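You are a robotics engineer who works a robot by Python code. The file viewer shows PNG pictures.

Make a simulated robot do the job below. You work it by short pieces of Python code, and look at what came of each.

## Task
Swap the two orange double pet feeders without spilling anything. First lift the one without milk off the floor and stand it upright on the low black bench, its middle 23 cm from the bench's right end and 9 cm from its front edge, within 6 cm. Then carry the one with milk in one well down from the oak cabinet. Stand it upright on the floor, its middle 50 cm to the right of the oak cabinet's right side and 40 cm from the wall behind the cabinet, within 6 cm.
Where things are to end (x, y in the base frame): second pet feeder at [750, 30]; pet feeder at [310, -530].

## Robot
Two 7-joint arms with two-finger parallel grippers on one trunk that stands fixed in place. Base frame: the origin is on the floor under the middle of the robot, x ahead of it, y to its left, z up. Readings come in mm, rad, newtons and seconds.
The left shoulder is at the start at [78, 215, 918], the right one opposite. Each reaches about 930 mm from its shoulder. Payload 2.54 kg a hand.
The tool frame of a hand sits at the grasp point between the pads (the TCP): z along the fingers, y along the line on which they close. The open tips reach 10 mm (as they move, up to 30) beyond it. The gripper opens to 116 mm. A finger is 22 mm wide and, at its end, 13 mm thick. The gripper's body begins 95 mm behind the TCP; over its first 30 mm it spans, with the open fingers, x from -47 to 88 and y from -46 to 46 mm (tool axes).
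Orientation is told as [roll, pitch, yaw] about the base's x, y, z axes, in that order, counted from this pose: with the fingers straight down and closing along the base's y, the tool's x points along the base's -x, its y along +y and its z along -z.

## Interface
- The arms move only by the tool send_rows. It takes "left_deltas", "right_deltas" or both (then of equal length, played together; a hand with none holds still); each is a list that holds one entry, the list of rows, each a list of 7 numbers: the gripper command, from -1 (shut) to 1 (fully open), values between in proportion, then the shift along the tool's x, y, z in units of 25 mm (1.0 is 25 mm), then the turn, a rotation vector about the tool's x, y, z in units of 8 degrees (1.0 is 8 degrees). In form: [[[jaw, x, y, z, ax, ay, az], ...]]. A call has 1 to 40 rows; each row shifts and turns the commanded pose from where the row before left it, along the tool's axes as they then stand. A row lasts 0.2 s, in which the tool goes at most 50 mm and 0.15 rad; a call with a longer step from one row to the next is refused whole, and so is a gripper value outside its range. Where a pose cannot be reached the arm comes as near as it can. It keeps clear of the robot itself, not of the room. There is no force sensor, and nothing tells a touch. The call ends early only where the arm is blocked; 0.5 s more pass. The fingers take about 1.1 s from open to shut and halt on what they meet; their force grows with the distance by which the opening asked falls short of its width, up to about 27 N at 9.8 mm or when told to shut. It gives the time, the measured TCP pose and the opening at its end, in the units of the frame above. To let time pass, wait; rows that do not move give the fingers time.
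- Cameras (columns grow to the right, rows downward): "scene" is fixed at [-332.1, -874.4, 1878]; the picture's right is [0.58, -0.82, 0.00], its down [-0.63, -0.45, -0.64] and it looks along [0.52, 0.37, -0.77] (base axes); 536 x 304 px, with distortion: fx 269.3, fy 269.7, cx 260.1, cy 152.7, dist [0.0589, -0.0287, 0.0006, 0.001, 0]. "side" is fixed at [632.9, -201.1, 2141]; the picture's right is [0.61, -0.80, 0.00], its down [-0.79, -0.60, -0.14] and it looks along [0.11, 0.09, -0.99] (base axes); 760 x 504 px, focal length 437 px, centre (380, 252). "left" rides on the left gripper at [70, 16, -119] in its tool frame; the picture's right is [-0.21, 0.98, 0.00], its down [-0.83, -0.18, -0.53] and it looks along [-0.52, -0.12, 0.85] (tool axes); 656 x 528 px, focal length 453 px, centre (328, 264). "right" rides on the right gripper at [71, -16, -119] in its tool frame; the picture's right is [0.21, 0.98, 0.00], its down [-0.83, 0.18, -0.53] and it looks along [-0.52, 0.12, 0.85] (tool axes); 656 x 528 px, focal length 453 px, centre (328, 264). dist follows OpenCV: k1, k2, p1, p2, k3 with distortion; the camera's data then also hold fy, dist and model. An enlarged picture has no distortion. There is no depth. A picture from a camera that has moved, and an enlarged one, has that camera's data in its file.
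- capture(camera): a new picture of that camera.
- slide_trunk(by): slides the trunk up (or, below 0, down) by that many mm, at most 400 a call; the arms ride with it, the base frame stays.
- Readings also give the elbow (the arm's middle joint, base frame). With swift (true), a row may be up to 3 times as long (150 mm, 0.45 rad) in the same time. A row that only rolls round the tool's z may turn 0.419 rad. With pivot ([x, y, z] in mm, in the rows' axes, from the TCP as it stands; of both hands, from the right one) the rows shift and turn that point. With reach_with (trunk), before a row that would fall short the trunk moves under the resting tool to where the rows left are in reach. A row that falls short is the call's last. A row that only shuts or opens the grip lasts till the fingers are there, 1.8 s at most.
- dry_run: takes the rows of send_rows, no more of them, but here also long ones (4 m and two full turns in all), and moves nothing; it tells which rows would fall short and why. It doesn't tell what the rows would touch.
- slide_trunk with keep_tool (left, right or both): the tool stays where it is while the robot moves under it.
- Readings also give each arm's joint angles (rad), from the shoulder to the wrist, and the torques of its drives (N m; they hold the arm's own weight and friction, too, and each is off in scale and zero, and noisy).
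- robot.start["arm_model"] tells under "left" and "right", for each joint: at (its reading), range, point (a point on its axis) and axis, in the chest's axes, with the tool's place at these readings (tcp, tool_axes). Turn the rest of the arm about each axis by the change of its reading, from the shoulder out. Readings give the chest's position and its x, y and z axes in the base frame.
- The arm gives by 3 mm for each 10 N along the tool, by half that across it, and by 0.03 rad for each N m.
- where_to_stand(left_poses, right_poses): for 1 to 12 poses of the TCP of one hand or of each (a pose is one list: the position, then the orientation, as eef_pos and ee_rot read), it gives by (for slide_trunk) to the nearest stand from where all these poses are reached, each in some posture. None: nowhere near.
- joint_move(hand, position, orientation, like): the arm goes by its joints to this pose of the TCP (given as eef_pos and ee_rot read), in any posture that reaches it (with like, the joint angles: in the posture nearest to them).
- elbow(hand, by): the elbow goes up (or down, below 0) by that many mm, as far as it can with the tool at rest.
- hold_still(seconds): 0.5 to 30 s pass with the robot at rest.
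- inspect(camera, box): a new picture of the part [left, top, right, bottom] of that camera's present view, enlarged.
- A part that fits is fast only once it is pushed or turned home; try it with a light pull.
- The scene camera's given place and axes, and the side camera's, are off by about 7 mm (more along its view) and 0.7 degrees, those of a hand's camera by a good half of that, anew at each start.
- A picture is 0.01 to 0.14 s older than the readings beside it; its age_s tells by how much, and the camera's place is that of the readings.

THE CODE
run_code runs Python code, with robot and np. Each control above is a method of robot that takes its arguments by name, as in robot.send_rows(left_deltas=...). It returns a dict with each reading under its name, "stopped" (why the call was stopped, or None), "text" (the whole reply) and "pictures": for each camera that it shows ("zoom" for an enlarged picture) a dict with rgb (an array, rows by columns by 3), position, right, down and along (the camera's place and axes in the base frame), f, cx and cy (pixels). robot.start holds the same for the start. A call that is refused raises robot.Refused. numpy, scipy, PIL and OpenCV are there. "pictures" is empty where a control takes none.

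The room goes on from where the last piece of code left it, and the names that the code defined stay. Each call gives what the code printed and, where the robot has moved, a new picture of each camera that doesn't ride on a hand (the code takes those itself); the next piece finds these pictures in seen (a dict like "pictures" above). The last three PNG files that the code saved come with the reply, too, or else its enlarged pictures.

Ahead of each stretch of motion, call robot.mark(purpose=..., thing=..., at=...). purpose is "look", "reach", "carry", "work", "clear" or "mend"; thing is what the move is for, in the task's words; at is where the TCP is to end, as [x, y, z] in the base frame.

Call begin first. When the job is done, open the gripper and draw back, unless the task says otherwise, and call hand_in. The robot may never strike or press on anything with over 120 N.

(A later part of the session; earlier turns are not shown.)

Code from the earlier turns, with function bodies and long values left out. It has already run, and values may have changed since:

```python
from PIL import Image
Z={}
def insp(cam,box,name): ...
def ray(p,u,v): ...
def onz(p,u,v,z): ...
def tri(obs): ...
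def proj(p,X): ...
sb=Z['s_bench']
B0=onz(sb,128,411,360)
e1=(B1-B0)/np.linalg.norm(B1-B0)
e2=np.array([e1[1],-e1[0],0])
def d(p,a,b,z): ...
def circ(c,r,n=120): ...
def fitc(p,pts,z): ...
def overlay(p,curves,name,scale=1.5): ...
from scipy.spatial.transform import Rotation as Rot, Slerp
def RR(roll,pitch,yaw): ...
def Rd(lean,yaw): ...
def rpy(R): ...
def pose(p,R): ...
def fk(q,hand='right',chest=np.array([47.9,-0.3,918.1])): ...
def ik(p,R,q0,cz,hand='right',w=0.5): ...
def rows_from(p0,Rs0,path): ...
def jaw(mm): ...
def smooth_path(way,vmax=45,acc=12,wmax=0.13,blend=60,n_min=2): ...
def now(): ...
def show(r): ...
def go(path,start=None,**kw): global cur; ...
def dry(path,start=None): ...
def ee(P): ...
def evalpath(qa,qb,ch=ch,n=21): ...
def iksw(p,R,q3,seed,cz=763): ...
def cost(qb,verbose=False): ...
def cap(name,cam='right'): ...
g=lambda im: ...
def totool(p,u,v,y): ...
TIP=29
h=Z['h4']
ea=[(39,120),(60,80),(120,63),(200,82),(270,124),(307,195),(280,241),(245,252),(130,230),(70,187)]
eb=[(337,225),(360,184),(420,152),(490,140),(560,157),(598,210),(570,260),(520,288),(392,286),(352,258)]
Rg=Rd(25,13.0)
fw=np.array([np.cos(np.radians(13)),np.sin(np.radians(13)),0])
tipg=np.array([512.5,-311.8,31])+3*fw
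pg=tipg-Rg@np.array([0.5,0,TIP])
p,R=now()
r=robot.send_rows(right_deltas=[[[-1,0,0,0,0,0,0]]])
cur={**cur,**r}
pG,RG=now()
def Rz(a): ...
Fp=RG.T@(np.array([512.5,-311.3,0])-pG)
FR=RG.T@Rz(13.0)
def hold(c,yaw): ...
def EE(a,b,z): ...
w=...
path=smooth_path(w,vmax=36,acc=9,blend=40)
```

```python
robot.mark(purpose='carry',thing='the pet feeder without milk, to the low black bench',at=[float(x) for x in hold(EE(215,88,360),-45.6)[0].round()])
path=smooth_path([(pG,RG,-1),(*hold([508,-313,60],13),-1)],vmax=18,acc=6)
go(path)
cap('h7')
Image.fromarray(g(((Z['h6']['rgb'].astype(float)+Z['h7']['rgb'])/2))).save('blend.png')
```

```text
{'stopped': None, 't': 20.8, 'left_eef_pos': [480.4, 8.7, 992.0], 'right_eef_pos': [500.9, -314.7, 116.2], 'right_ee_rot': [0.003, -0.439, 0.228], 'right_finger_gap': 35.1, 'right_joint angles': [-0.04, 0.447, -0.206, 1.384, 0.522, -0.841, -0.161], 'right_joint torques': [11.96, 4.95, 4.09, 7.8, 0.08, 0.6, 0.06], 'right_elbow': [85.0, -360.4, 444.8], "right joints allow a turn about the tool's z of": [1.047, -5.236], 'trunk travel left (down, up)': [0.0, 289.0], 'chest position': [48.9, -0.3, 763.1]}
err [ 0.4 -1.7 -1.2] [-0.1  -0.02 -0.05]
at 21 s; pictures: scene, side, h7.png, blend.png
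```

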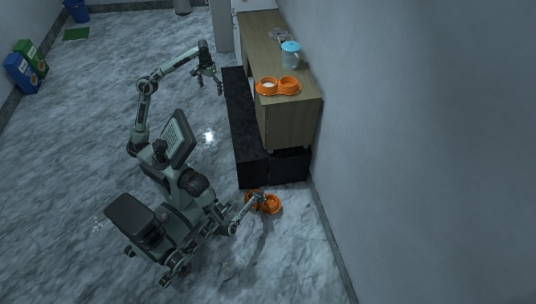

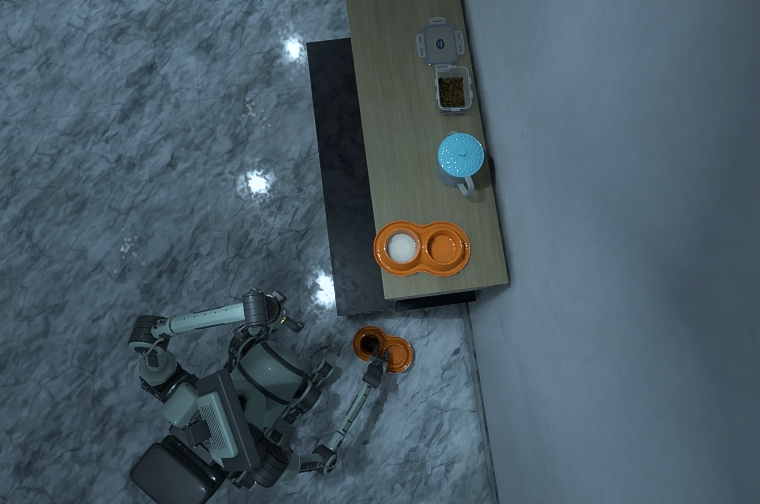

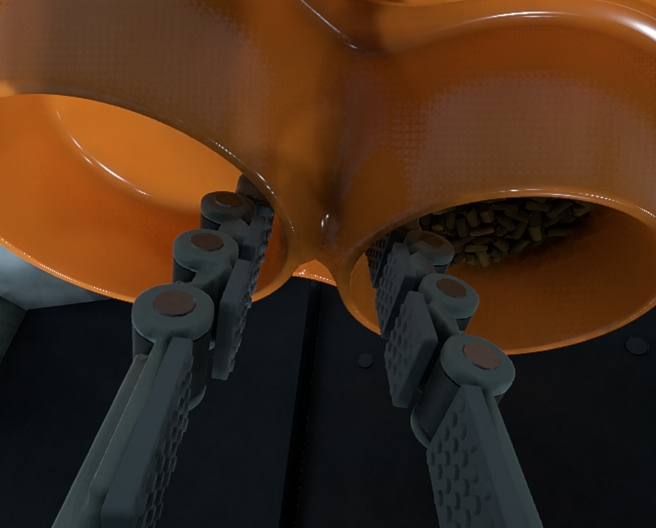

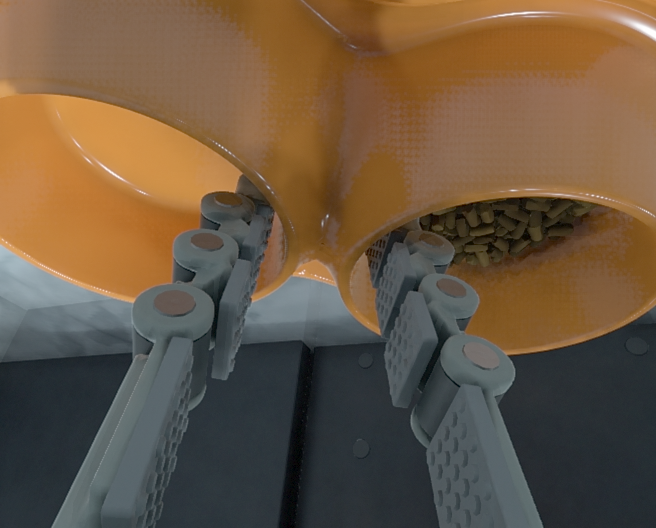

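```python
print('bench foot by h1',ee(onz(Z['h1'],617,146,0)), 'plinth',ee(onz(Z['h1'],386,195,0)),ee(onz(Z['h1'],183,243,0)))
X,e=tri([(Z['r_bench'],389,319),(Z['l_bench'],199,379),(Z['c_bench'],256,202)]);print('door foot',ee(X),e)
X,e=tri([(Z['r_bench'],582,132),(Z['l_bench'],310,87)]);print('bench top corner',ee(X),e)
X,e=tri([(Z['r_bench'],582,132),(Z['l_bench'],310,87),(sb,128,411),(Z['c_bench'],198,230)]);print('bench top corner',ee(X),e)
X,e=tri([(Z['r_bench'],331,273),(Z['l_bench'],164,355),(sb,333,386)]);print('bench back corner',ee(X),e)
p,R=now()
w=[(p,R,-1),(*hold(EE(-215,115,290),-15),-1),(*hold(EE(-215,70,430),-42),-1),(*hold(EE(0,62,425),-45.6),-1),(*hold(EE(190,76,410),-45.6),-1),(*hold(EE(216,84,385),-45.6),-1)]
path=smooth_path(w,vmax=36,acc=9,blend=40)
outl=np.vstack([circ([0,60,0],84,36),circ([0,-60,0],84,36)])
for P,Q,j in path:
    c=P+Q@Fp; O=c+outl@(Q@FR).T; a=(O-B0)@e1;b=(O-B0)@e2
    cam=P+Q@np.array([90,-16,-119])
    print(ee(c),'e1max',round(a.max()),'e2max over e1>0',round(b[a>0].max()) if (a>0).any() else None,'cam',cam.round())
dry(path)
```

```text
bench foot by h1 [3. 0. 0.] plinth [ -5. 247.   0.] [ -6. 574.   0.]
door foot [ 32. 207. 435.] [6.9, 2.3, 6.0]
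bench top corner [ -2.  -3. 362.] [2.3, 2.3]
bench top corner [ -1.  -3. 361.] [1.9, 3.0, 3.5, 3.7]
bench back corner [  1. 239. 359.] [2.9, 3.4, 2.7]
[-183.  166.   63.] e1max -67 e2max over e1>0 None cam [ 375. -359.  190.]
[-185.  163.   76.] e1max -68 e2max over e1>0 None cam [ 370. -355.  202.]
[-188.  159.   96.] e1max -68 e2max over e1>0 None cam [ 363. -348.  223.]
[-192.  152.  126.] e1max -69 e2max over e1>0 None cam [ 354. -337.  252.]
[-196.  145.  159.] e1max -71 e2max over e1>0 None cam [ 344. -326.  286.]
[-201.  137.  193.] e1max -73 e2max over e1>0 None cam [ 334. -314.  319.]
[-206.  130.  226.] e1max -75 e2max over e1>0 None cam [ 325. -302.  353.]
[-211.  122.  259.] e1max -77 e2max over e1>0 None cam [ 317. -290.  386.]
[-214.  113.  293.] e1max -78 e2max over e1>0 None cam [ 311. -274.  419.]
[-215.  104.  326.] e1max -76 e2max over e1>0 None cam [ 306. -255.  452.]
[-215.   93.  358.] e1max -74 e2max over e1>0 None cam [ 304. -233.  485.]
[-215.   83.  391.] e1max -72 e2max over e1>0 None cam [ 303. -211.  518.]
[-208.   74.  417.] e1max -64 e2max over e1>0 None cam [ 308. -189.  544.]
[-186.   69.  428.] e1max -42 e2max over e1>0 None cam [ 324. -165.  555.]
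[-152.   68.  429.] e1max -8 e2max over e1>0 None cam [ 348. -139.  555.]
[-118.   66.  428.] e1max 26 e2max over e1>0 116 cam [ 373. -112.  555.]
[-83.  65. 427.] e1max 61 e2max over e1>0 142 cam [398. -86. 554.]
[-48.  64. 426.] e1max 96 e2max over e1>0 147 cam [422. -60. 553.]
[-14.  63. 425.] e1max 130 e2max over e1>0 147 cam [447. -34. 552.]
[ 21.  64. 423.] e1max 165 e2max over e1>0 148 cam [473. -10. 550.]
[ 55.  66. 421.] e1max 199 e2max over e1>0 150 cam [499.  12. 547.]
[ 89.  69. 418.] e1max 233 e2max over e1>0 153 cam [525.  34. 545.]
[124.  71. 415.] e1max 268 e2max over e1>0 155 cam [552.  57. 542.]
[158.  74. 412.] e1max 302 e2max over e1>0 158 cam [578.  79. 539.]
[185.  77. 405.] e1max 329 e2max over e1>0 161 cam [600.  96. 532.]
[204.  80. 397.] e1max 348 e2max over e1>0 164 cam [615. 106. 524.]
[213.  83. 388.] e1max 357 e2max over e1>0 167 cam [624. 111. 515.]
[216.  84. 385.] e1max 360 e2max over e1>0 168 cam [627. 112. 512.]
28 every row is in reach
at 21 s; pictures: scene, side
```

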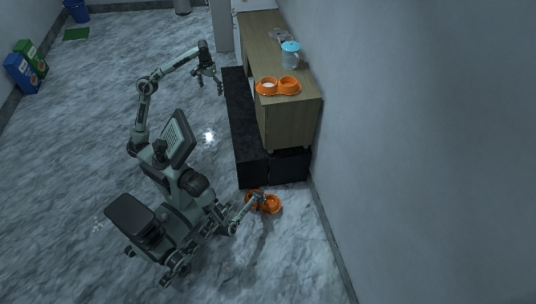

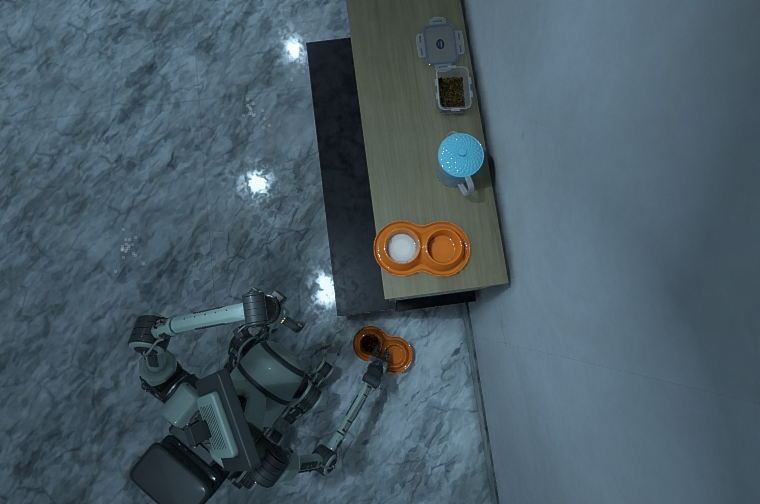

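```python
go(path)
cap('h8')
insp('side',[290,170,430,330],'s_b2')
insp('scene',[205,85,295,195],'c_b2')
```

```text
{'stopped': None, 't': 27.4, 'left_eef_pos': [480.5, 8.8, 992.1], 'right_eef_pos': [728.4, 29.5, 445.0], 'right_ee_rot': [0.007, -0.437, -0.79], 'right_finger_gap': 35.1, 'right_joint angles': [1.358, -0.176, -1.48, 0.642, 0.906, -1.497, 1.646], 'right_joint torques': [29.3, -2.51, 4.78, 0.96, -0.97, 0.07, -0.03], 'right_elbow': [413.5, -137.9, 693.1], "right joints allow a turn about the tool's z of": [1.396, -4.712], 'trunk travel left (down, up)': [0.0, 289.0], 'chest position': [49.0, -0.3, 763.0]}
err [-2.5 -0.1  2.6] [0.15 0.01 0.32]
s_b2 (504, 760, 3) {'position': array([ 632.9, -201.1, 2141. ]), 'right': array([ 0.6064, -0.7952,  0.    ]), 'down': array([-0.7873, -0.6003, -0.1408]), 'along': array([ 0.1119,  0.0853, -0.99  ]), 'f': 1376.7, 'cx': 443.0, 'cy': 258.3, 'age_s': 0.062}
c_b2 (306, 536, 3) {'position': array([-332.1, -874.4, 1878. ]), 'right': array([ 0.5775, -0.8164,  0.    ]), 'down': array([-0.6291, -0.445 , -0.6373]), 'along': array([ 0.5203,  0.368 , -0.7706]), 'f': 752.6, 'cx': 296.1, 'cy': 188.3, 'age_s': 0.107}
at 27 s; pictures: scene, side, h8.png, s_b2.png, c_b2.png
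```

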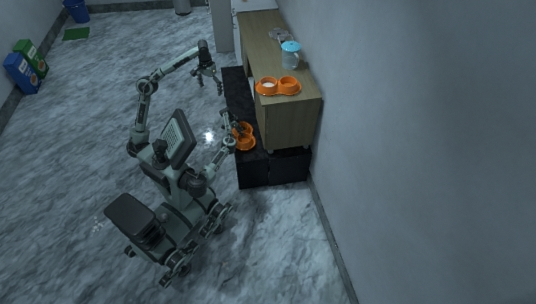

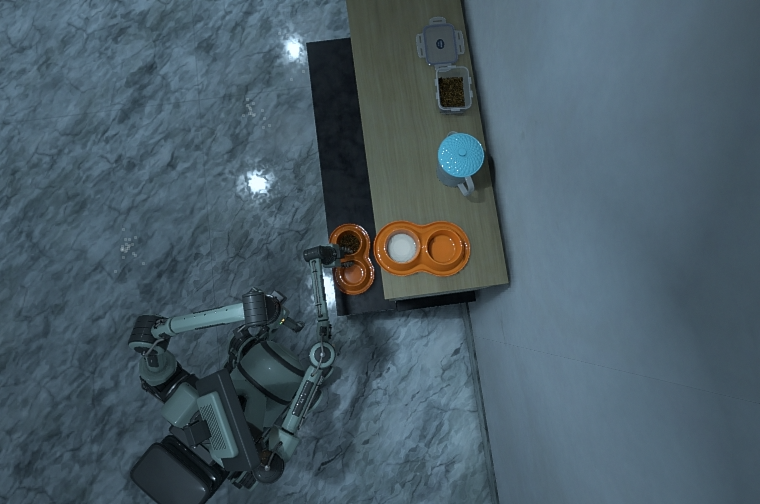

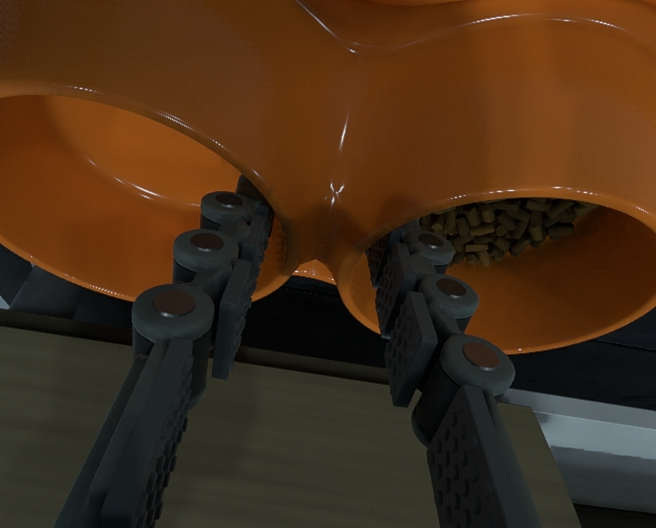

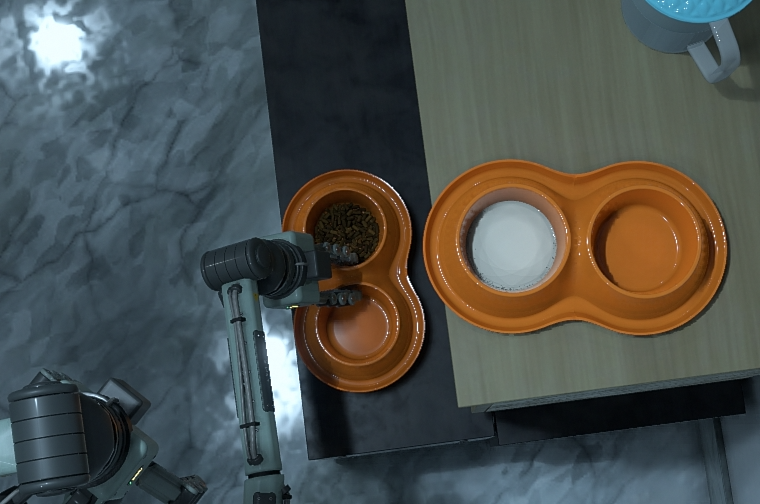

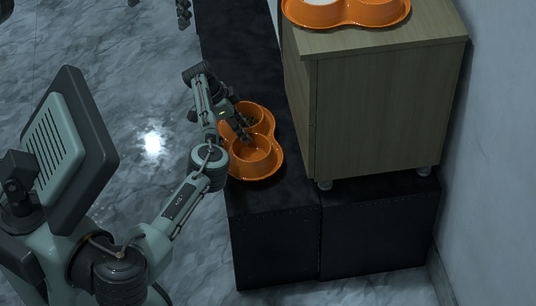

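```python
P,Q=now(); c=P+Q@Fp; print('by arm',c.round(1),ee(c))
s2=Z['s_b2']; ka=onz(s2,346,225,c[2]+56);kb=onz(s2,360,321,c[2]+56);print('by side',ee((ka+kb)/2),ee(ka),ee(kb))
print('edge',ee(onz(s2,308,459,360)),ee(onz(s2,258,0,360)))
insp('scene',[222,115,282,165],'c_b3')
insp('scene',[228,150,278,195],'c_b4')
insp('side',[320,250,400,325],'s_b3')
```

```text
by arm [732.3  23.3 387.6] [214.  82. 388.]
by side [221.  89. 444.] [282.  88. 444.] [161.  91. 444.]
edge [  1.   1. 360.] [616.   1. 360.]
c_b3 (306, 536, 3) {'position': array([-332.1, -874.4, 1878. ]), 'right': array([ 0.5775, -0.8164,  0.    ]), 'down': array([-0.6291, -0.445 , -0.6373]), 'along': array([ 0.5203,  0.368 , -0.7706]), 'f': 1652.2, 'cx': 317.7, 'cy': 230.7, 'age_s': 0.107}
c_b4 (306, 536, 3) {'position': array([-332.1, -874.4, 1878. ]), 'right': array([ 0.5775, -0.8164,  0.    ]), 'down': array([-0.6291, -0.445 , -0.6373]), 'along': array([ 0.5203,  0.368 , -0.7706]), 'f': 1837.4, 'cx': 316.4, 'cy': 18.4, 'age_s': 0.107}
s_b3 (504, 760, 3) {'position': array([ 632.9, -201.1, 2141. ]), 'right': array([ 0.6064, -0.7952,  0.    ]), 'down': array([-0.7873, -0.6003, -0.1408]), 'along': array([ 0.1119,  0.0853, -0.99  ]), 'f': 2936.9, 'cx': 514.4, 'cy': 13.4, 'age_s': 0.062}
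at 27 s; pictures: c_b3.png, c_b4.png, s_b3.png
```

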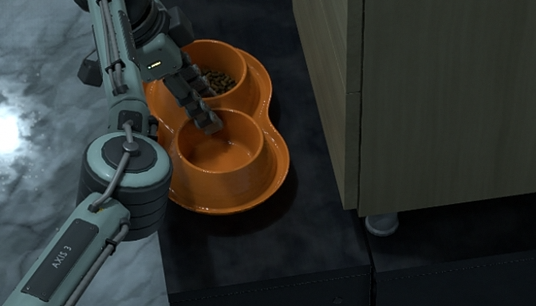

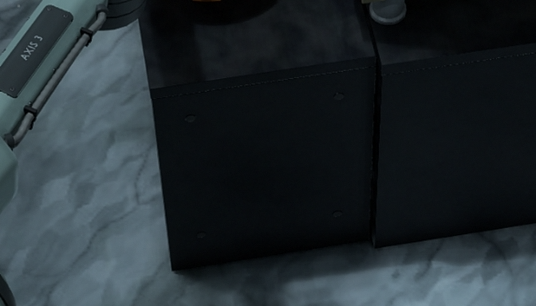

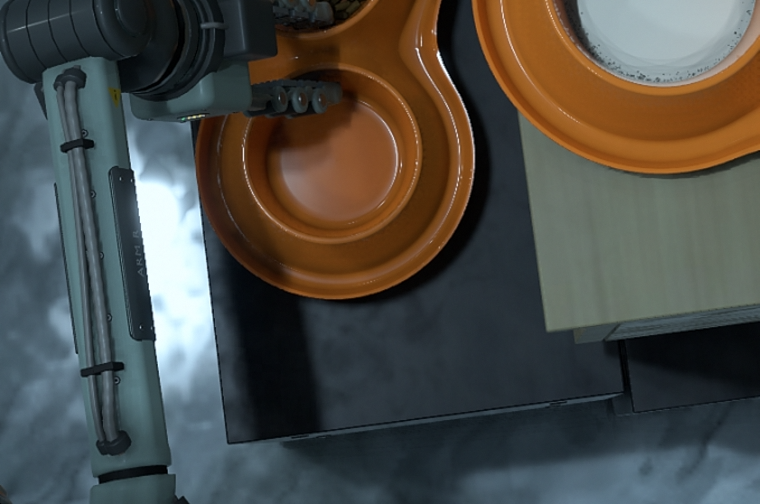

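```python
def height(p,b,t):
    B=onz(p,*b,0); o,dd=ray(p,*t); k=(B[:2]-o[:2])@dd[:2]/(dd[:2]@dd[:2]); return (o+k*dd).round(1),B.round(1)
print(height(Z['c_b4'],(172,270),(150,90)))
print(height(Z['r_bench'],(463,54),(582,132)))
print(height(Z['h1'],(183,243),(96,513)))
print('held rim',tri([(Z['s_b3'],332,155),(Z['c_b3'],218,141)]), 'expected z',c[2]+55.7)
print('corner same cams',tri([(Z['s_b3'],227,443),(Z['c_b4'],150,90)]))
path=smooth_path([(P,Q,-1),(*hold(EE(221,88,372),-45.6),-1),(*hold(EE(221,88,358),-45.6),-1)],vmax=7,acc=3,blend=8)
dry(path)
```

```text
(array([517.9, -60.6, 353.4]), array([519. , -61.7,   0. ]))
(array([521.4, -64.8, 356.9]), array([523.6, -65.5,   0. ]))
(array([ 919.5, -479. ,  364.2]), array([ 919.2, -481.6,    0. ]))
held rim (array([690.9, -14.4, 434.3]), [7.0, 7.0]) expected z 443.28253095134227
corner same cams (array([519.7, -64.6, 354.2]), [4.2, 4.2])
7 every row is in reach
at 27 s; pictures: scene, side
```

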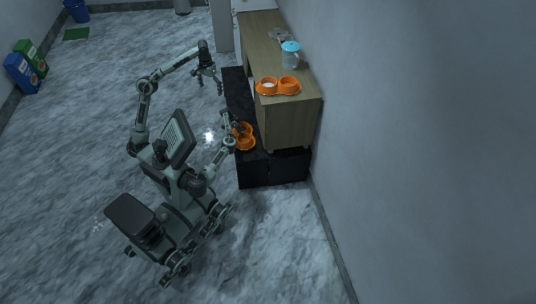

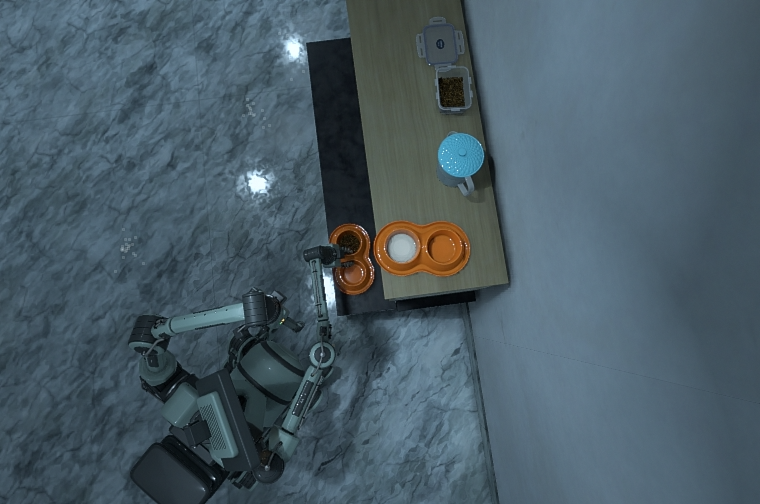

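```python
path=smooth_path([(P,Q,-1),(*hold(EE(221,88,372),-45.6),-1),(*hold(EE(221,88,357),-45.6),-1)],vmax=7,acc=3,blend=8)
robot.mark(purpose='carry',thing='the pet feeder without milk, onto the low black bench',at=[float(x) for x in path[-1][0].round()])
go(path)
P,Q=now(); c=P+Q@Fp; print('by arm',c.round(1),ee(c))
cap('h9')
Image.fromarray(g(((Z['h8']['rgb'].astype(float)+Z['h9']['rgb'])/2))).save('blend.png')
insp('scene',[222,115,282,165],'c_b5'); Image.fromarray(g(Z['c_b5']['rgb'])).save('c_b5.png')
```

```text
{'stopped': None, 't': 29.1, 'left_eef_pos': [480.1, 8.7, 992.2], 'right_eef_pos': [738.1, 29.5, 416.7], 'right_ee_rot': [0.003, -0.446, -0.798], 'right_finger_gap': 35.1, 'right_joint angles': [1.325, -0.272, -1.484, 0.429, 0.881, -1.403, 1.58], 'right_joint torques': [23.1, -2.06, 2.28, 1.21, -0.27, -0.18, 0.1], 'right_elbow': [399.1, -101.6, 679.1], "right joints allow a turn about the tool's z of": [1.396, -4.538], 'trunk travel left (down, up)': [0.0, 289.0], 'chest position': [48.7, -0.3, 763.1]}
err [ 0.8 -0.7  2.3] [-0.36 -0.21 -0.23]
by arm [742.2  22.7 359.4] [221.  89. 359.]
c_b5 (306, 536, 3) {'position': array([-332.1, -874.4, 1878. ]), 'right': array([ 0.5775, -0.8164,  0.    ]), 'down': array([-0.6291, -0.445 , -0.6373]), 'along': array([ 0.5203,  0.368 , -0.7706]), 'f': 1652.2, 'cx': 317.7, 'cy': 230.7, 'age_s': 0.058}
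at 29 s; pictures: scene, side, h9.png, blend.png, c_b5.png
```

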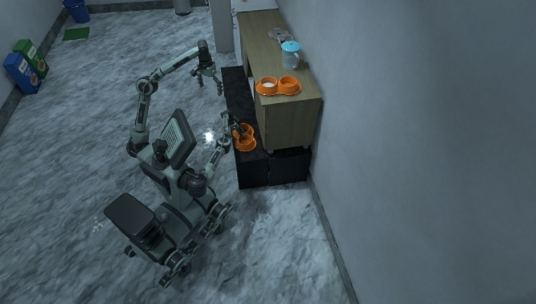

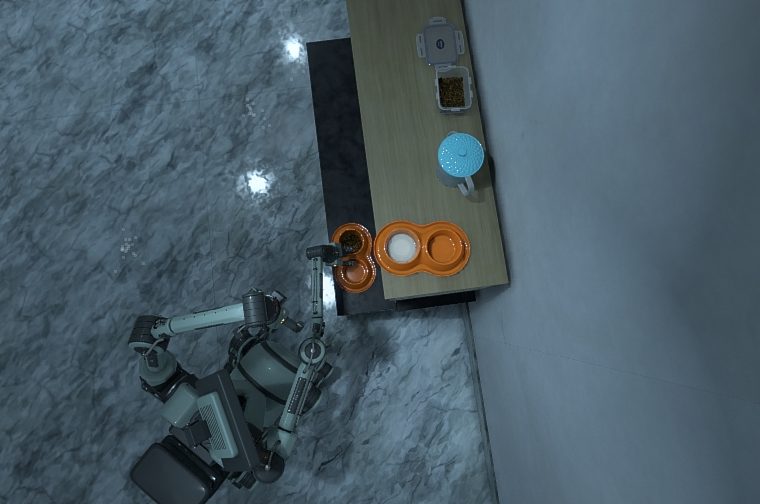

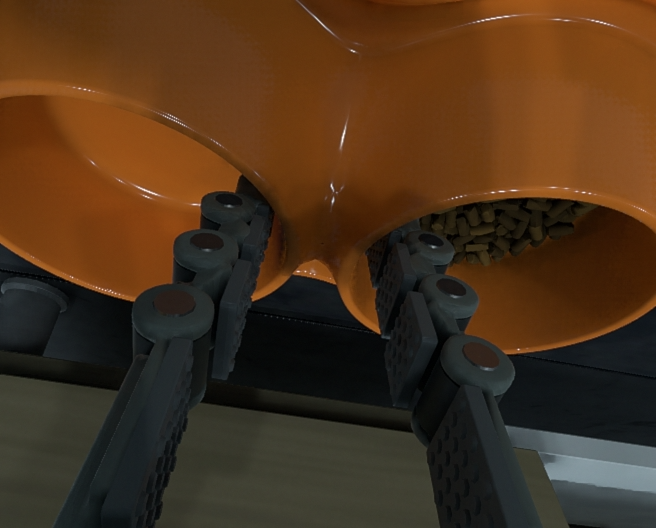

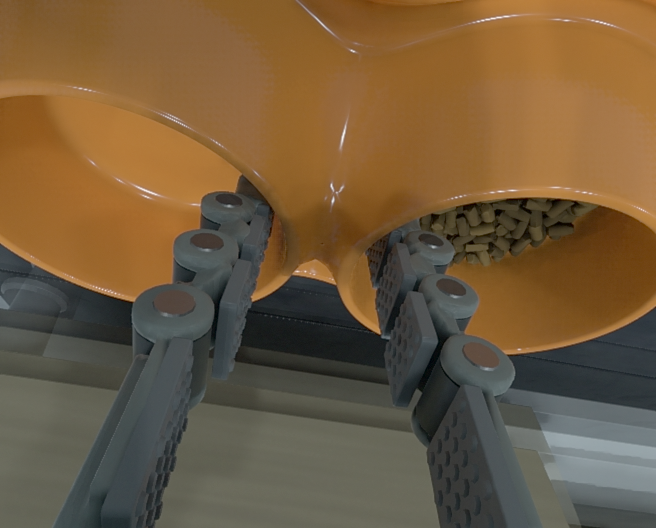

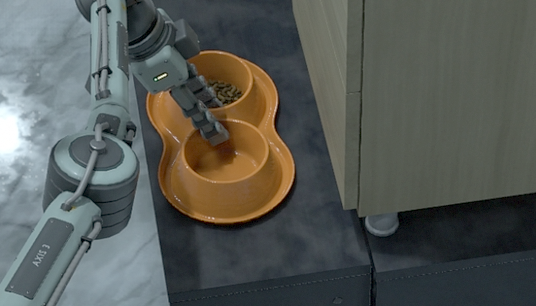

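```python
P,Q=now()
robot.mark(purpose='clear',thing='the pet feeder without milk, on the bench',at=[float(x) for x in (P+[0,0,289]).round()])
r=robot.send_rows(right_deltas=[[[jaw(54),0,0,0,0,0,0]]]); cur={**cur,**r}; show(r)
if r['right_finger_gap']>50:
    r=robot.slide_trunk(by=289); cur={**cur,**r}; show(r)
cap('h10')
insp('side',[320,200,490,320],'s_b4')
insp('scene',[245,62,315,107],'c_cab2')
```

```text
{'stopped': None, 't': 30.1, 'left_eef_pos': [480.4, 8.8, 992.2], 'right_eef_pos': [736.9, 30.5, 413.4], 'right_ee_rot': [0.004, -0.438, -0.798], 'right_finger_gap': 53.8, 'right_joint angles': [1.321, -0.265, -1.482, 0.44, 0.885, -1.401, 1.581], 'right_joint torques': [27.89, -2.21, 3.19, 1.63, -0.75, 0.07, 0.08], 'right_elbow': [401.9, -103.8, 684.0], "right joints allow a turn about the tool's z of": [1.396, -4.538], 'trunk travel left (down, up)': [0.0, 289.0], 'chest position': [48.9, -0.3, 762.9]}
{'stopped': None, 't': 34.1, 'left_eef_pos': [482.2, 8.4, 1281.1], 'right_eef_pos': [737.9, 28.9, 701.9], 'right_ee_rot': [0.004, -0.438, -0.798], 'right_finger_gap': 53.8, 'right_joint angles': [1.326, -0.265, -1.499, 0.436, 0.904, -1.398, 1.581], 'right_joint torques': [28.61, -2.31, 3.49, 1.42, -0.73, -0.02, 0.04], 'right_elbow': [400.3, -104.4, 973.9], 'trunk travel left (down, up)': [-289.0, 0.0], 'chest position': [49.4, 0.8, 1050.4]}
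s_b4 (504, 760, 3) {'position': array([ 632.9, -201.1, 2141. ]), 'right': array([ 0.6064, -0.7952,  0.    ]), 'down': array([-0.7873, -0.6003, -0.1408]), 'along': array([ 0.1119,  0.0853, -0.99  ]), 'f': 1835.6, 'cx': 275.0, 'cy': 218.4, 'age_s': 0.053}
c_cab2 (306, 536, 3) {'position': array([-332.1, -874.4, 1878. ]), 'right': array([ 0.5775, -0.8164,  0.    ]), 'down': array([-0.6291, -0.445 , -0.6373]), 'along': array([ 0.5203,  0.368 , -0.7706]), 'f': 1850.6, 'cx': 132.1, 'cy': 618.5, 'age_s': 0.098}
at 34 s; pictures: scene, side, h10.png, s_b4.png, c_cab2.png
```

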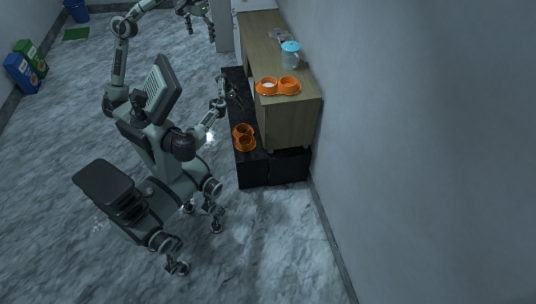

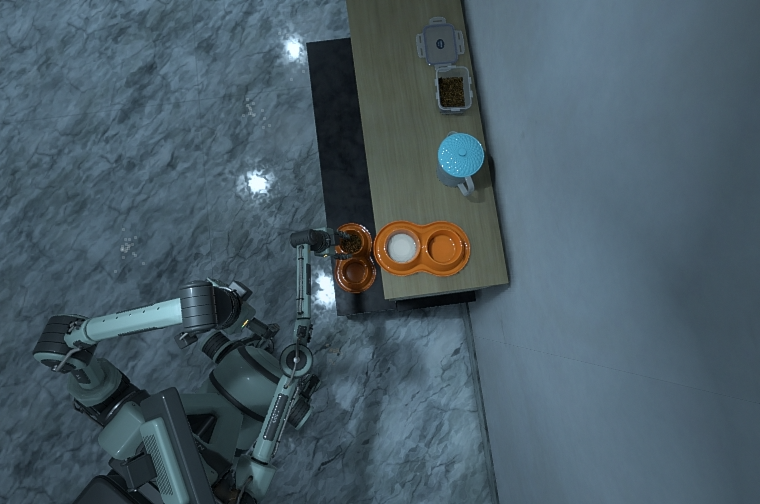

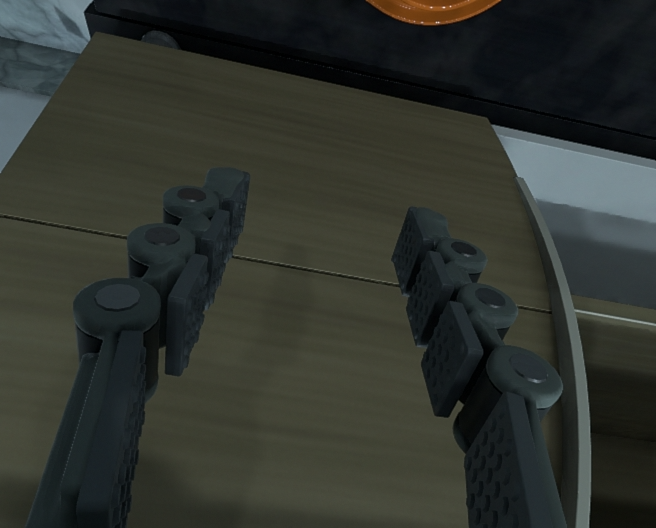

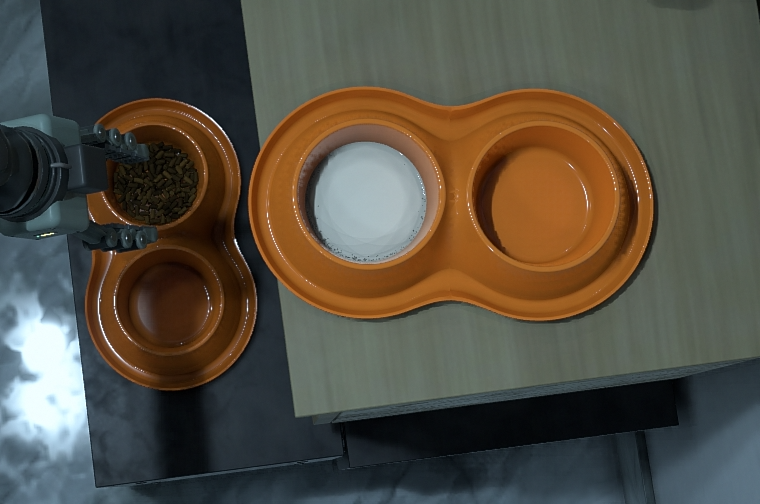

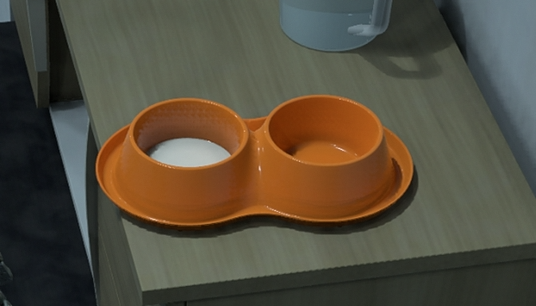

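```python
s4=Z['s_b4']; ka=onz(s4,155,176,418);kb=onz(s4,169,300,418);print('feeder1',ee((ka+kb)/2),((ka+kb)/2).round())
ma=onz(s4,369.5,194,890);mb=onz(s4,544,197,890);print(ma,mb)
yaw2=36.4
Rg2=Rd(33,yaw2); fw2=np.array([np.cos(np.radians(yaw2)),np.sin(np.radians(yaw2)),0])
tip2=np.array([857,-182,866.])+5*fw2
pg2=tip2-Rg2@np.array([0.5,0,TIP]); pre2=pg2-75*Rg2[:,2]
p,R=now()
w=[(p,R,jaw(54)),(EE(165,75,900),Rd(29,-12),jaw(54)),(EE(125,170,975),Rd(32,15),jaw(54)),(pre2,Rg2,jaw(54))]
path=smooth_path(w,vmax=44,acc=12,blend=50)
for P,Q,j in path:
    pts=np.array([P+Q@np.array(v) for v in [(11,40,29),(-11,40,29),(11,-40,29),(-11,-40,29),(95,-16,-105),(88,46,-95),(88,-46,-95)]])
    b=(pts-B0)@e2
    print(ee(P),'lowest over the cabinet',pts[b>160,2].min().round() if (b>160).any() else None,'wrist',(P-235*Q[:,2]).round())
dry(path+[(pg2,Rg2,0),(pg2+[0,0,30],Rg2,0)])
```

```text
feeder1 [224.  95. 418.] [748.  21. 418.]
[ 827.34176298 -134.83441633  890.        ] [ 898.63365263 -231.77504324  890.        ]
[221.  82. 707.] lowest over the cabinet None wrist [665.  98. 920.]
[216.  81. 723.] lowest over the cabinet None wrist [657.  92. 936.]
[208.  80. 750.] lowest over the cabinet None wrist [644.  82. 961.]
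[197.  79. 788.] lowest over the cabinet None wrist [626.  67. 998.]
[186.  78. 828.] lowest over the cabinet None wrist [ 609.   50. 1036.]
[175.  77. 866.] lowest over the cabinet None wrist [ 594.   32. 1073.]
[164.  85. 898.] lowest over the cabinet None wrist [ 586.    7. 1104.]
[153. 103. 922.] lowest over the cabinet None wrist [ 587.  -27. 1126.]
[143. 128. 942.] lowest over the cabinet 911.0 wrist [ 593.  -66. 1144.]
[133. 153. 960.] lowest over the cabinet 929.0 wrist [ 603. -105. 1160.]
[125. 184. 969.] lowest over the cabinet 938.0 wrist [ 620. -147. 1168.]
[119. 221. 967.] lowest over the cabinet 937.0 wrist [ 646. -191. 1166.]
[115. 259. 961.] lowest over the cabinet 931.0 wrist [ 674. -234. 1159.]
[111. 287. 957.] lowest over the cabinet 927.0 wrist [ 695. -264. 1154.]
[110. 303. 954.] lowest over the cabinet 924.0 wrist [ 708. -282. 1152.]
[109. 309. 953.] lowest over the cabinet 923.0 wrist [ 713. -288. 1151.]
18 every row is in reach
at 34 s; pictures: scene, side
```

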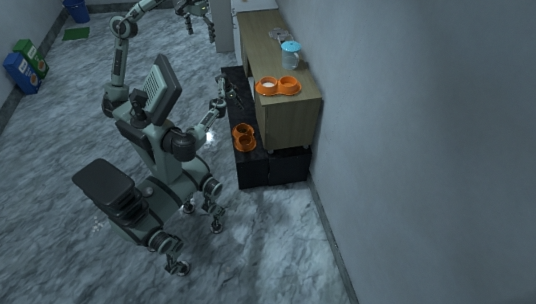

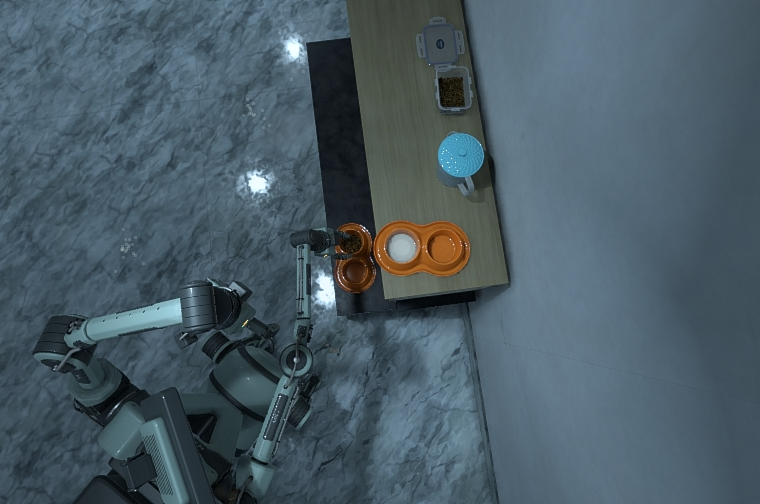

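```python
w=[(p,R,jaw(54)),(EE(165,70,910),Rd(29,-12),jaw(54)),(EE(125,165,982),Rd(32,15),jaw(54)),(pre2,Rg2,jaw(54))]
path=smooth_path(w,vmax=42,acc=12,blend=50)
robot.mark(purpose='reach',thing='the pet feeder with milk, on the oak cabinet',at=[float(x) for x in pg2.round()])
go(path)
cap('m1')
insp('right',[20,0,330,250],'m1a');insp('right',[310,60,620,310],'m1b')
```

```text
{'stopped': None, 't': 37.7, 'left_eef_pos': [480.7, 8.9, 1280.6], 'right_eef_pos': [816.0, -211.6, 954.4], 'right_ee_rot': [0.004, -0.577, 0.639], 'right_finger_gap': 53.8, 'right_joint angles': [1.55, 0.485, -1.126, 0.826, 1.452, -1.332, -0.347], 'right_joint torques': [29.69, 0.2, 6.14, 2.61, 0.22, 0.74, 0.06], 'right_elbow': [396.0, -365.2, 1056.1], "right joints allow a turn about the tool's z of": [3.316, -2.618], 'trunk travel left (down, up)': [-289.0, 0.0], 'chest position': [48.5, 0.7, 1054.1]}
err [0.2 0.8 0.9] [0.19 0.07 0.34]
m1a (528, 656, 3) {'position': array([ 726.9, -298.1, 1015.8]), 'right': array([-0.7286,  0.6757, -0.1119]), 'down': array([0.2162, 0.382 , 0.8985]), 'along': array([ 0.6499,  0.6305, -0.4244]), 'f': 957.1, 'cx': 651.1, 'cy': 557.6, 'age_s': 0.019}
m1b (528, 656, 3) {'position': array([ 726.9, -298.1, 1015.8]), 'right': array([-0.7286,  0.6757, -0.1119]), 'down': array([0.2162, 0.382 , 0.8985]), 'along': array([ 0.6499,  0.6305, -0.4244]), 'f': 957.1, 'cx': 38.7, 'cy': 430.8, 'age_s': 0.019}
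at 38 s; pictures: scene, side, m1.png, m1a.png, m1b.png
```

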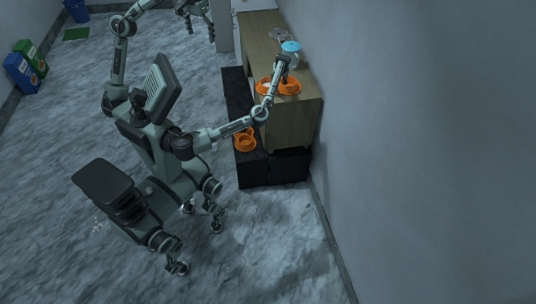

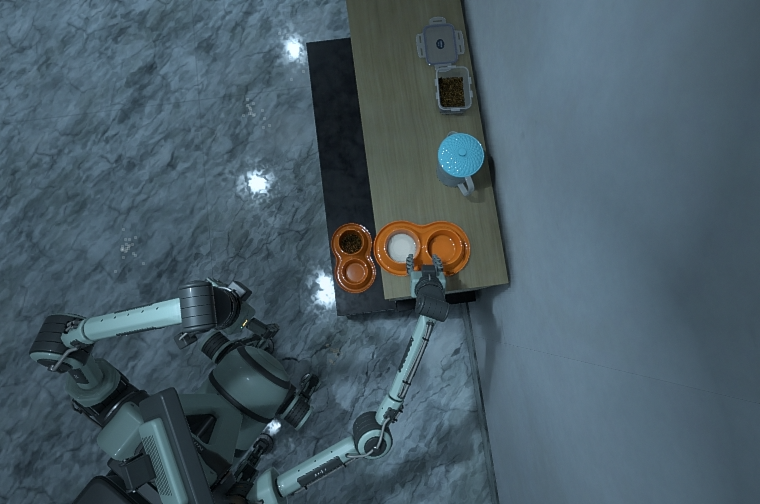

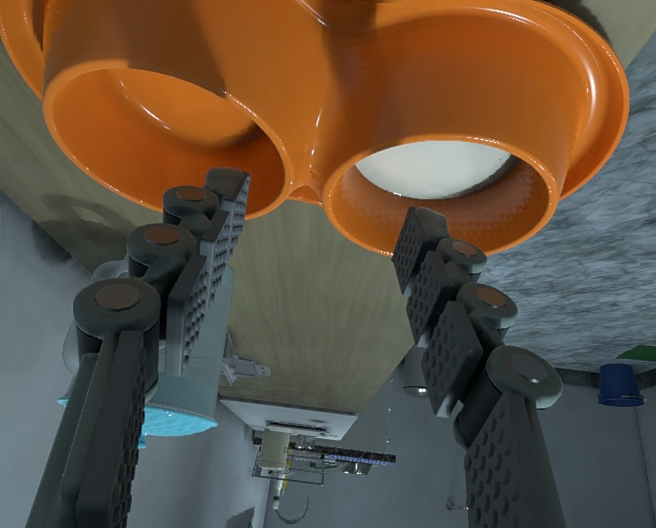

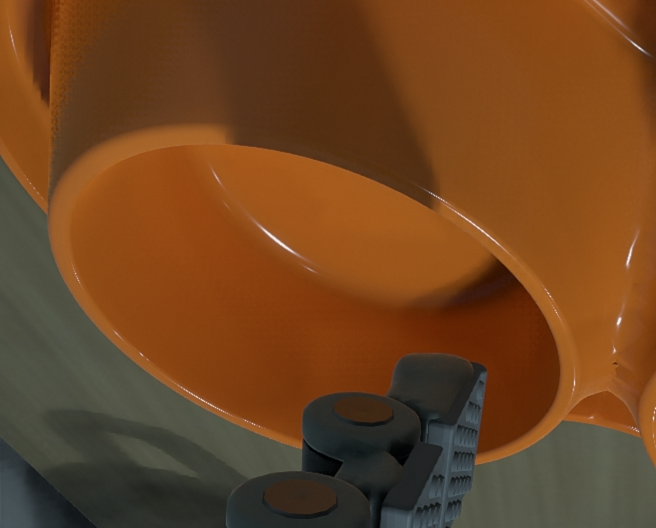

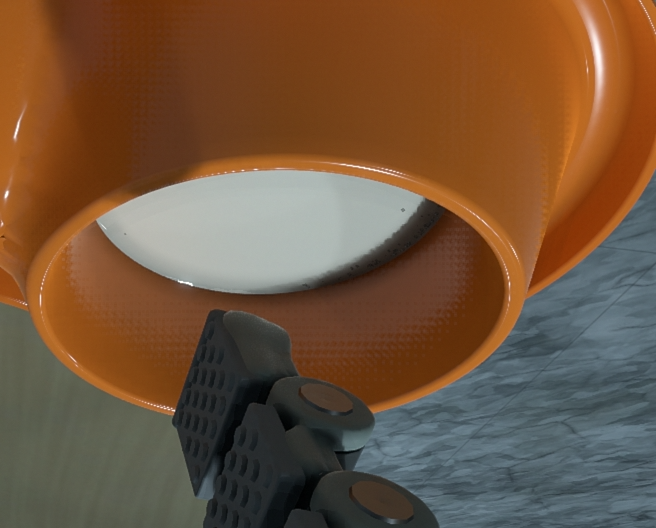

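```python
ai=[(70,235),(95,180),(200,144),(300,155),(400,191),(480,246),(540,310),(560,375),(540,420),(490,450),(250,419),(150,357),(90,295)]
ao=[(49,220),(70,290),(150,375),(230,421),(300,447),(480,464),(540,441),(579,375),(190,125)]
bi=[(98,219),(180,181),(280,169),(380,181),(445,208),(504,290),(470,350),(400,395),(120,387),(44,300)]
bo=[(26,295),(60,360),(120,399),(172,414),(375,413),(450,383),(510,330),(527,285),(280,155)]
mk=[(98,221),(130,256),(185,285),(260,294),(330,285),(400,254),(443,212)]
for z in (884,887,890,893):
    a=fitc(Z['m1a'],ai,z);a2=fitc(Z['m1a'],ao,z);b=fitc(Z['m1b'],bi,z);b2=fitc(Z['m1b'],bo,z)
    A=(a[0]+a2[0])/2;Bc=(b[0]+b2[0])/2
    print(z,a,a2,b,b2,'\n   mid',((A+Bc)/2).round(1),'spacing',np.linalg.norm((A-Bc)[:2]).round(1),np.degrees(np.arctan2(A[0]-Bc[0],Bc[1]-A[1])).round(1))
for z in (845,850,855,860): print('milk',z,fitc(Z['m1b'],mk,z))
```

```text
884 (array([ 913.8, -228.5,   53.6]), np.float64(0.9)) (array([ 914.4, -228. ,   58.4]), np.float64(0.5)) (array([ 834.6, -122.2,   54. ]), np.float64(0.8)) (array([ 834.9, -121.4,   58.8]), np.float64(0.7)) 
   mid [ 874.4 -175.    56.2] spacing 132.8 36.7
887 (array([ 909.6, -230.1,   52.4]), np.float64(0.8)) (array([ 910.1, -229.6,   57.1]), np.float64(0.5)) (array([ 832.1, -126.2,   52.8]), np.float64(0.7)) (array([ 832.4, -125.5,   57.4]), np.float64(0.7)) 
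   mid [ 871.  -177.8   54.9] spacing 129.8 36.7
890 (array([ 905.3, -231.7,   51.2]), np.float64(0.8)) (array([ 905.9, -231.2,   55.8]), np.float64(0.5)) (array([ 829.7, -130.2,   51.6]), np.float64(0.7)) (array([ 830. , -129.5,   56.1]), np.float64(0.7)) 
   mid [ 867.7 -180.6   53.7] spacing 126.7 36.7
893 (array([ 901. , -233.2,   50. ]), np.float64(0.8)) (array([ 901.6, -232.8,   54.4]), np.float64(0.5)) (array([ 827.2, -134.2,   50.3]), np.float64(0.7)) (array([ 827.5, -133.5,   54.7]), np.float64(0.7)) 
   mid [ 864.3 -183.4   52.4] spacing 123.7 36.7
milk 845 (array([ 834.8, -121.2,   46.7]), np.float64(0.5))
milk 850 (array([ 831.6, -126.4,   45.3]), np.float64(0.5))
milk 855 (array([ 828.5, -131.6,   44. ]), np.float64(0.5))
milk 860 (array([ 825.3, -136.8,   42.6]), np.float64(0.5))
at 38 s; pictures: none, as the robot has not moved
```

```python
yaw2=36.7
Rg2=Rd(33,yaw2); fw2=np.array([np.cos(np.radians(yaw2)),np.sin(np.radians(yaw2)),0])
F2=np.array([860,-187,896.8-55.7])
tip2=np.array([860,-187,896.8-21])+5.5*fw2
pg2=tip2-Rg2@np.array([0.5,0,TIP])
p,R=now()
path=smooth_path([(p,R,jaw(54)),(pg2,Rg2,jaw(54))],vmax=16,acc=7)
robot.mark(purpose='reach',thing='the pet feeder with milk, by the bridge between its wells',at=[float(x) for x in pg2.round()])
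go(path); print(pg2)
h=cap('m2')
sd=np.array([-fw2[1],fw2[0],0])
overlay(h,[circ(F2+59.9*sd+[0,0,55.7],48.6),circ(F2-59.9*sd+[0,0,55.7],48.6),circ(F2+59.9*sd+[0,0,20.6],42.1)],'ov',1.5)
```

```text
{'stopped': None, 't': 39.4, 'left_eef_pos': [480.6, 8.8, 1280.7], 'right_eef_pos': [851.9, -192.6, 900.3], 'right_ee_rot': [-0.007, -0.578, 0.643], 'right_finger_gap': 53.8, 'right_joint angles': [1.517, 0.326, -1.121, 0.553, 1.426, -1.232, -0.483], 'right_joint torques': [31.68, -0.35, 4.9, 3.36, 0.43, 0.71, 0.07], 'right_elbow': [414.8, -309.5, 1043.8], "right joints allow a turn about the tool's z of": [3.491, -2.443], 'trunk travel left (down, up)': [-289.0, 0.0], 'chest position': [48.4, 0.6, 1054.1]}
err [-0.2  0.3 -0.1] [-0.2  -0.29 -0.08]
[ 852.08230778 -192.9016659   900.39376599]
at 39 s; pictures: scene, side, m2.png, ov.png
```

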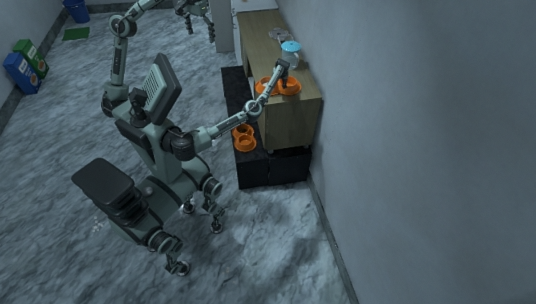

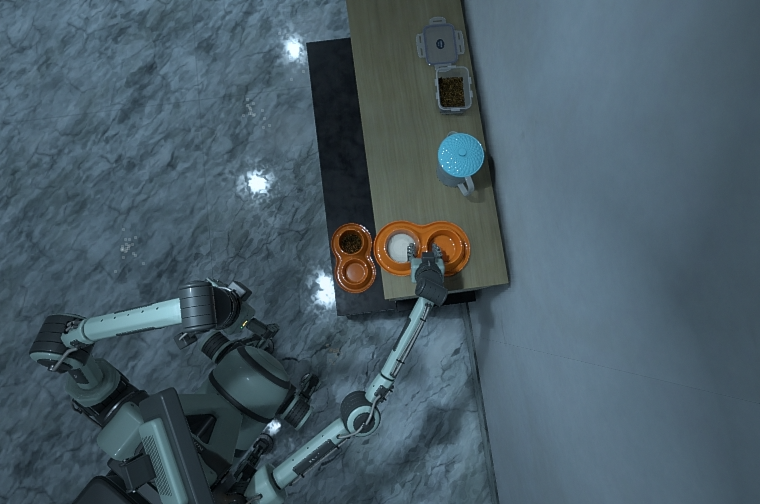

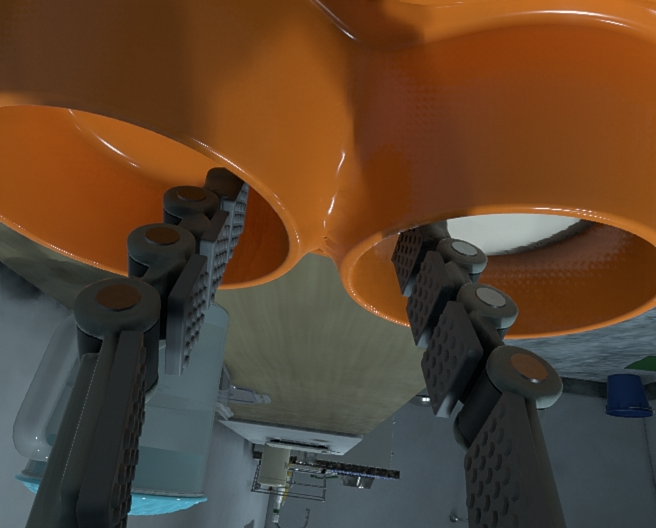

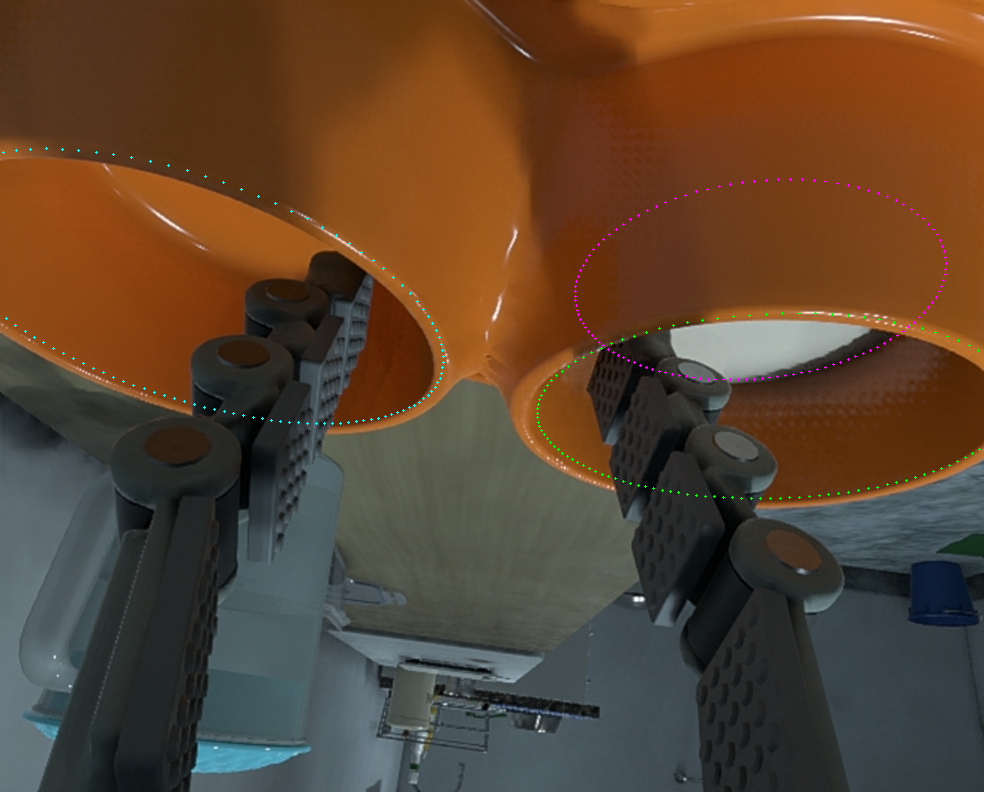

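```python
r=robot.send_rows(right_deltas=[[[-1,0,0,0,0,0,0]]]); cur={**cur,**r}; show(r)
cap('m3')
pG,RG=now()
F2=np.array([860,-187,842.])
Fp=RG.T@(F2-pG); FR=RG.T@Rz(yaw2)
if 26<r['right_finger_gap']<42:
    robot.mark(purpose='carry',thing='the pet feeder with milk, down to the floor',at=[float(x) for x in hold([310,-530,0],yaw2)[0].round()])
    path=smooth_path([(pG,RG,-1),(*hold(F2+[0,0,32]-4*fw2,yaw2),-1)],vmax=9,acc=3)
    go(path)
    cap('m4')
    Image.fromarray(g(((Z['m3']['rgb'].astype(float)+Z['m4']['rgb'])/2))).save('blend.png')
```

```text
{'stopped': None, 't': 40.6, 'left_eef_pos': [480.6, 8.8, 1280.7], 'right_eef_pos': [851.9, -192.6, 900.7], 'right_ee_rot': [-0.008, -0.576, 0.636], 'right_finger_gap': 33.7, 'right_joint angles': [1.515, 0.33, -1.121, 0.562, 1.422, -1.229, -0.471], 'right_joint torques': [31.16, -0.42, 4.9, 3.21, 0.35, 0.67, 0.1], 'right_elbow': [415.5, -308.0, 1044.9], "right joints allow a turn about the tool's z of": [3.491, -2.443], 'trunk travel left (down, up)': [-289.0, 0.0], 'chest position': [48.4, 0.6, 1054.1]}
{'stopped': None, 't': 42.5, 'left_eef_pos': [480.8, 8.7, 1280.6], 'right_eef_pos': [848.3, -196.7, 931.7], 'right_ee_rot': [-0.008, -0.576, 0.636], 'right_finger_gap': 33.7, 'right_joint angles': [1.557, 0.34, -1.108, 0.576, 1.415, -1.279, -0.456], 'right_joint torques': [31.56, -0.47, 5.26, 3.7, 0.51, 0.73, 0.07], 'right_elbow': [413.2, -314.2, 1060.1], "right joints allow a turn about the tool's z of": [3.491, -2.443], 'trunk travel left (down, up)': [-289.0, 0.0], 'chest position': [48.6, 0.6, 1054.1]}
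err [-0.4 -1.7 -1. ] [ 0. -0.  0.]
at 42 s; pictures: scene, side, m3.png, m4.png, blend.png
```

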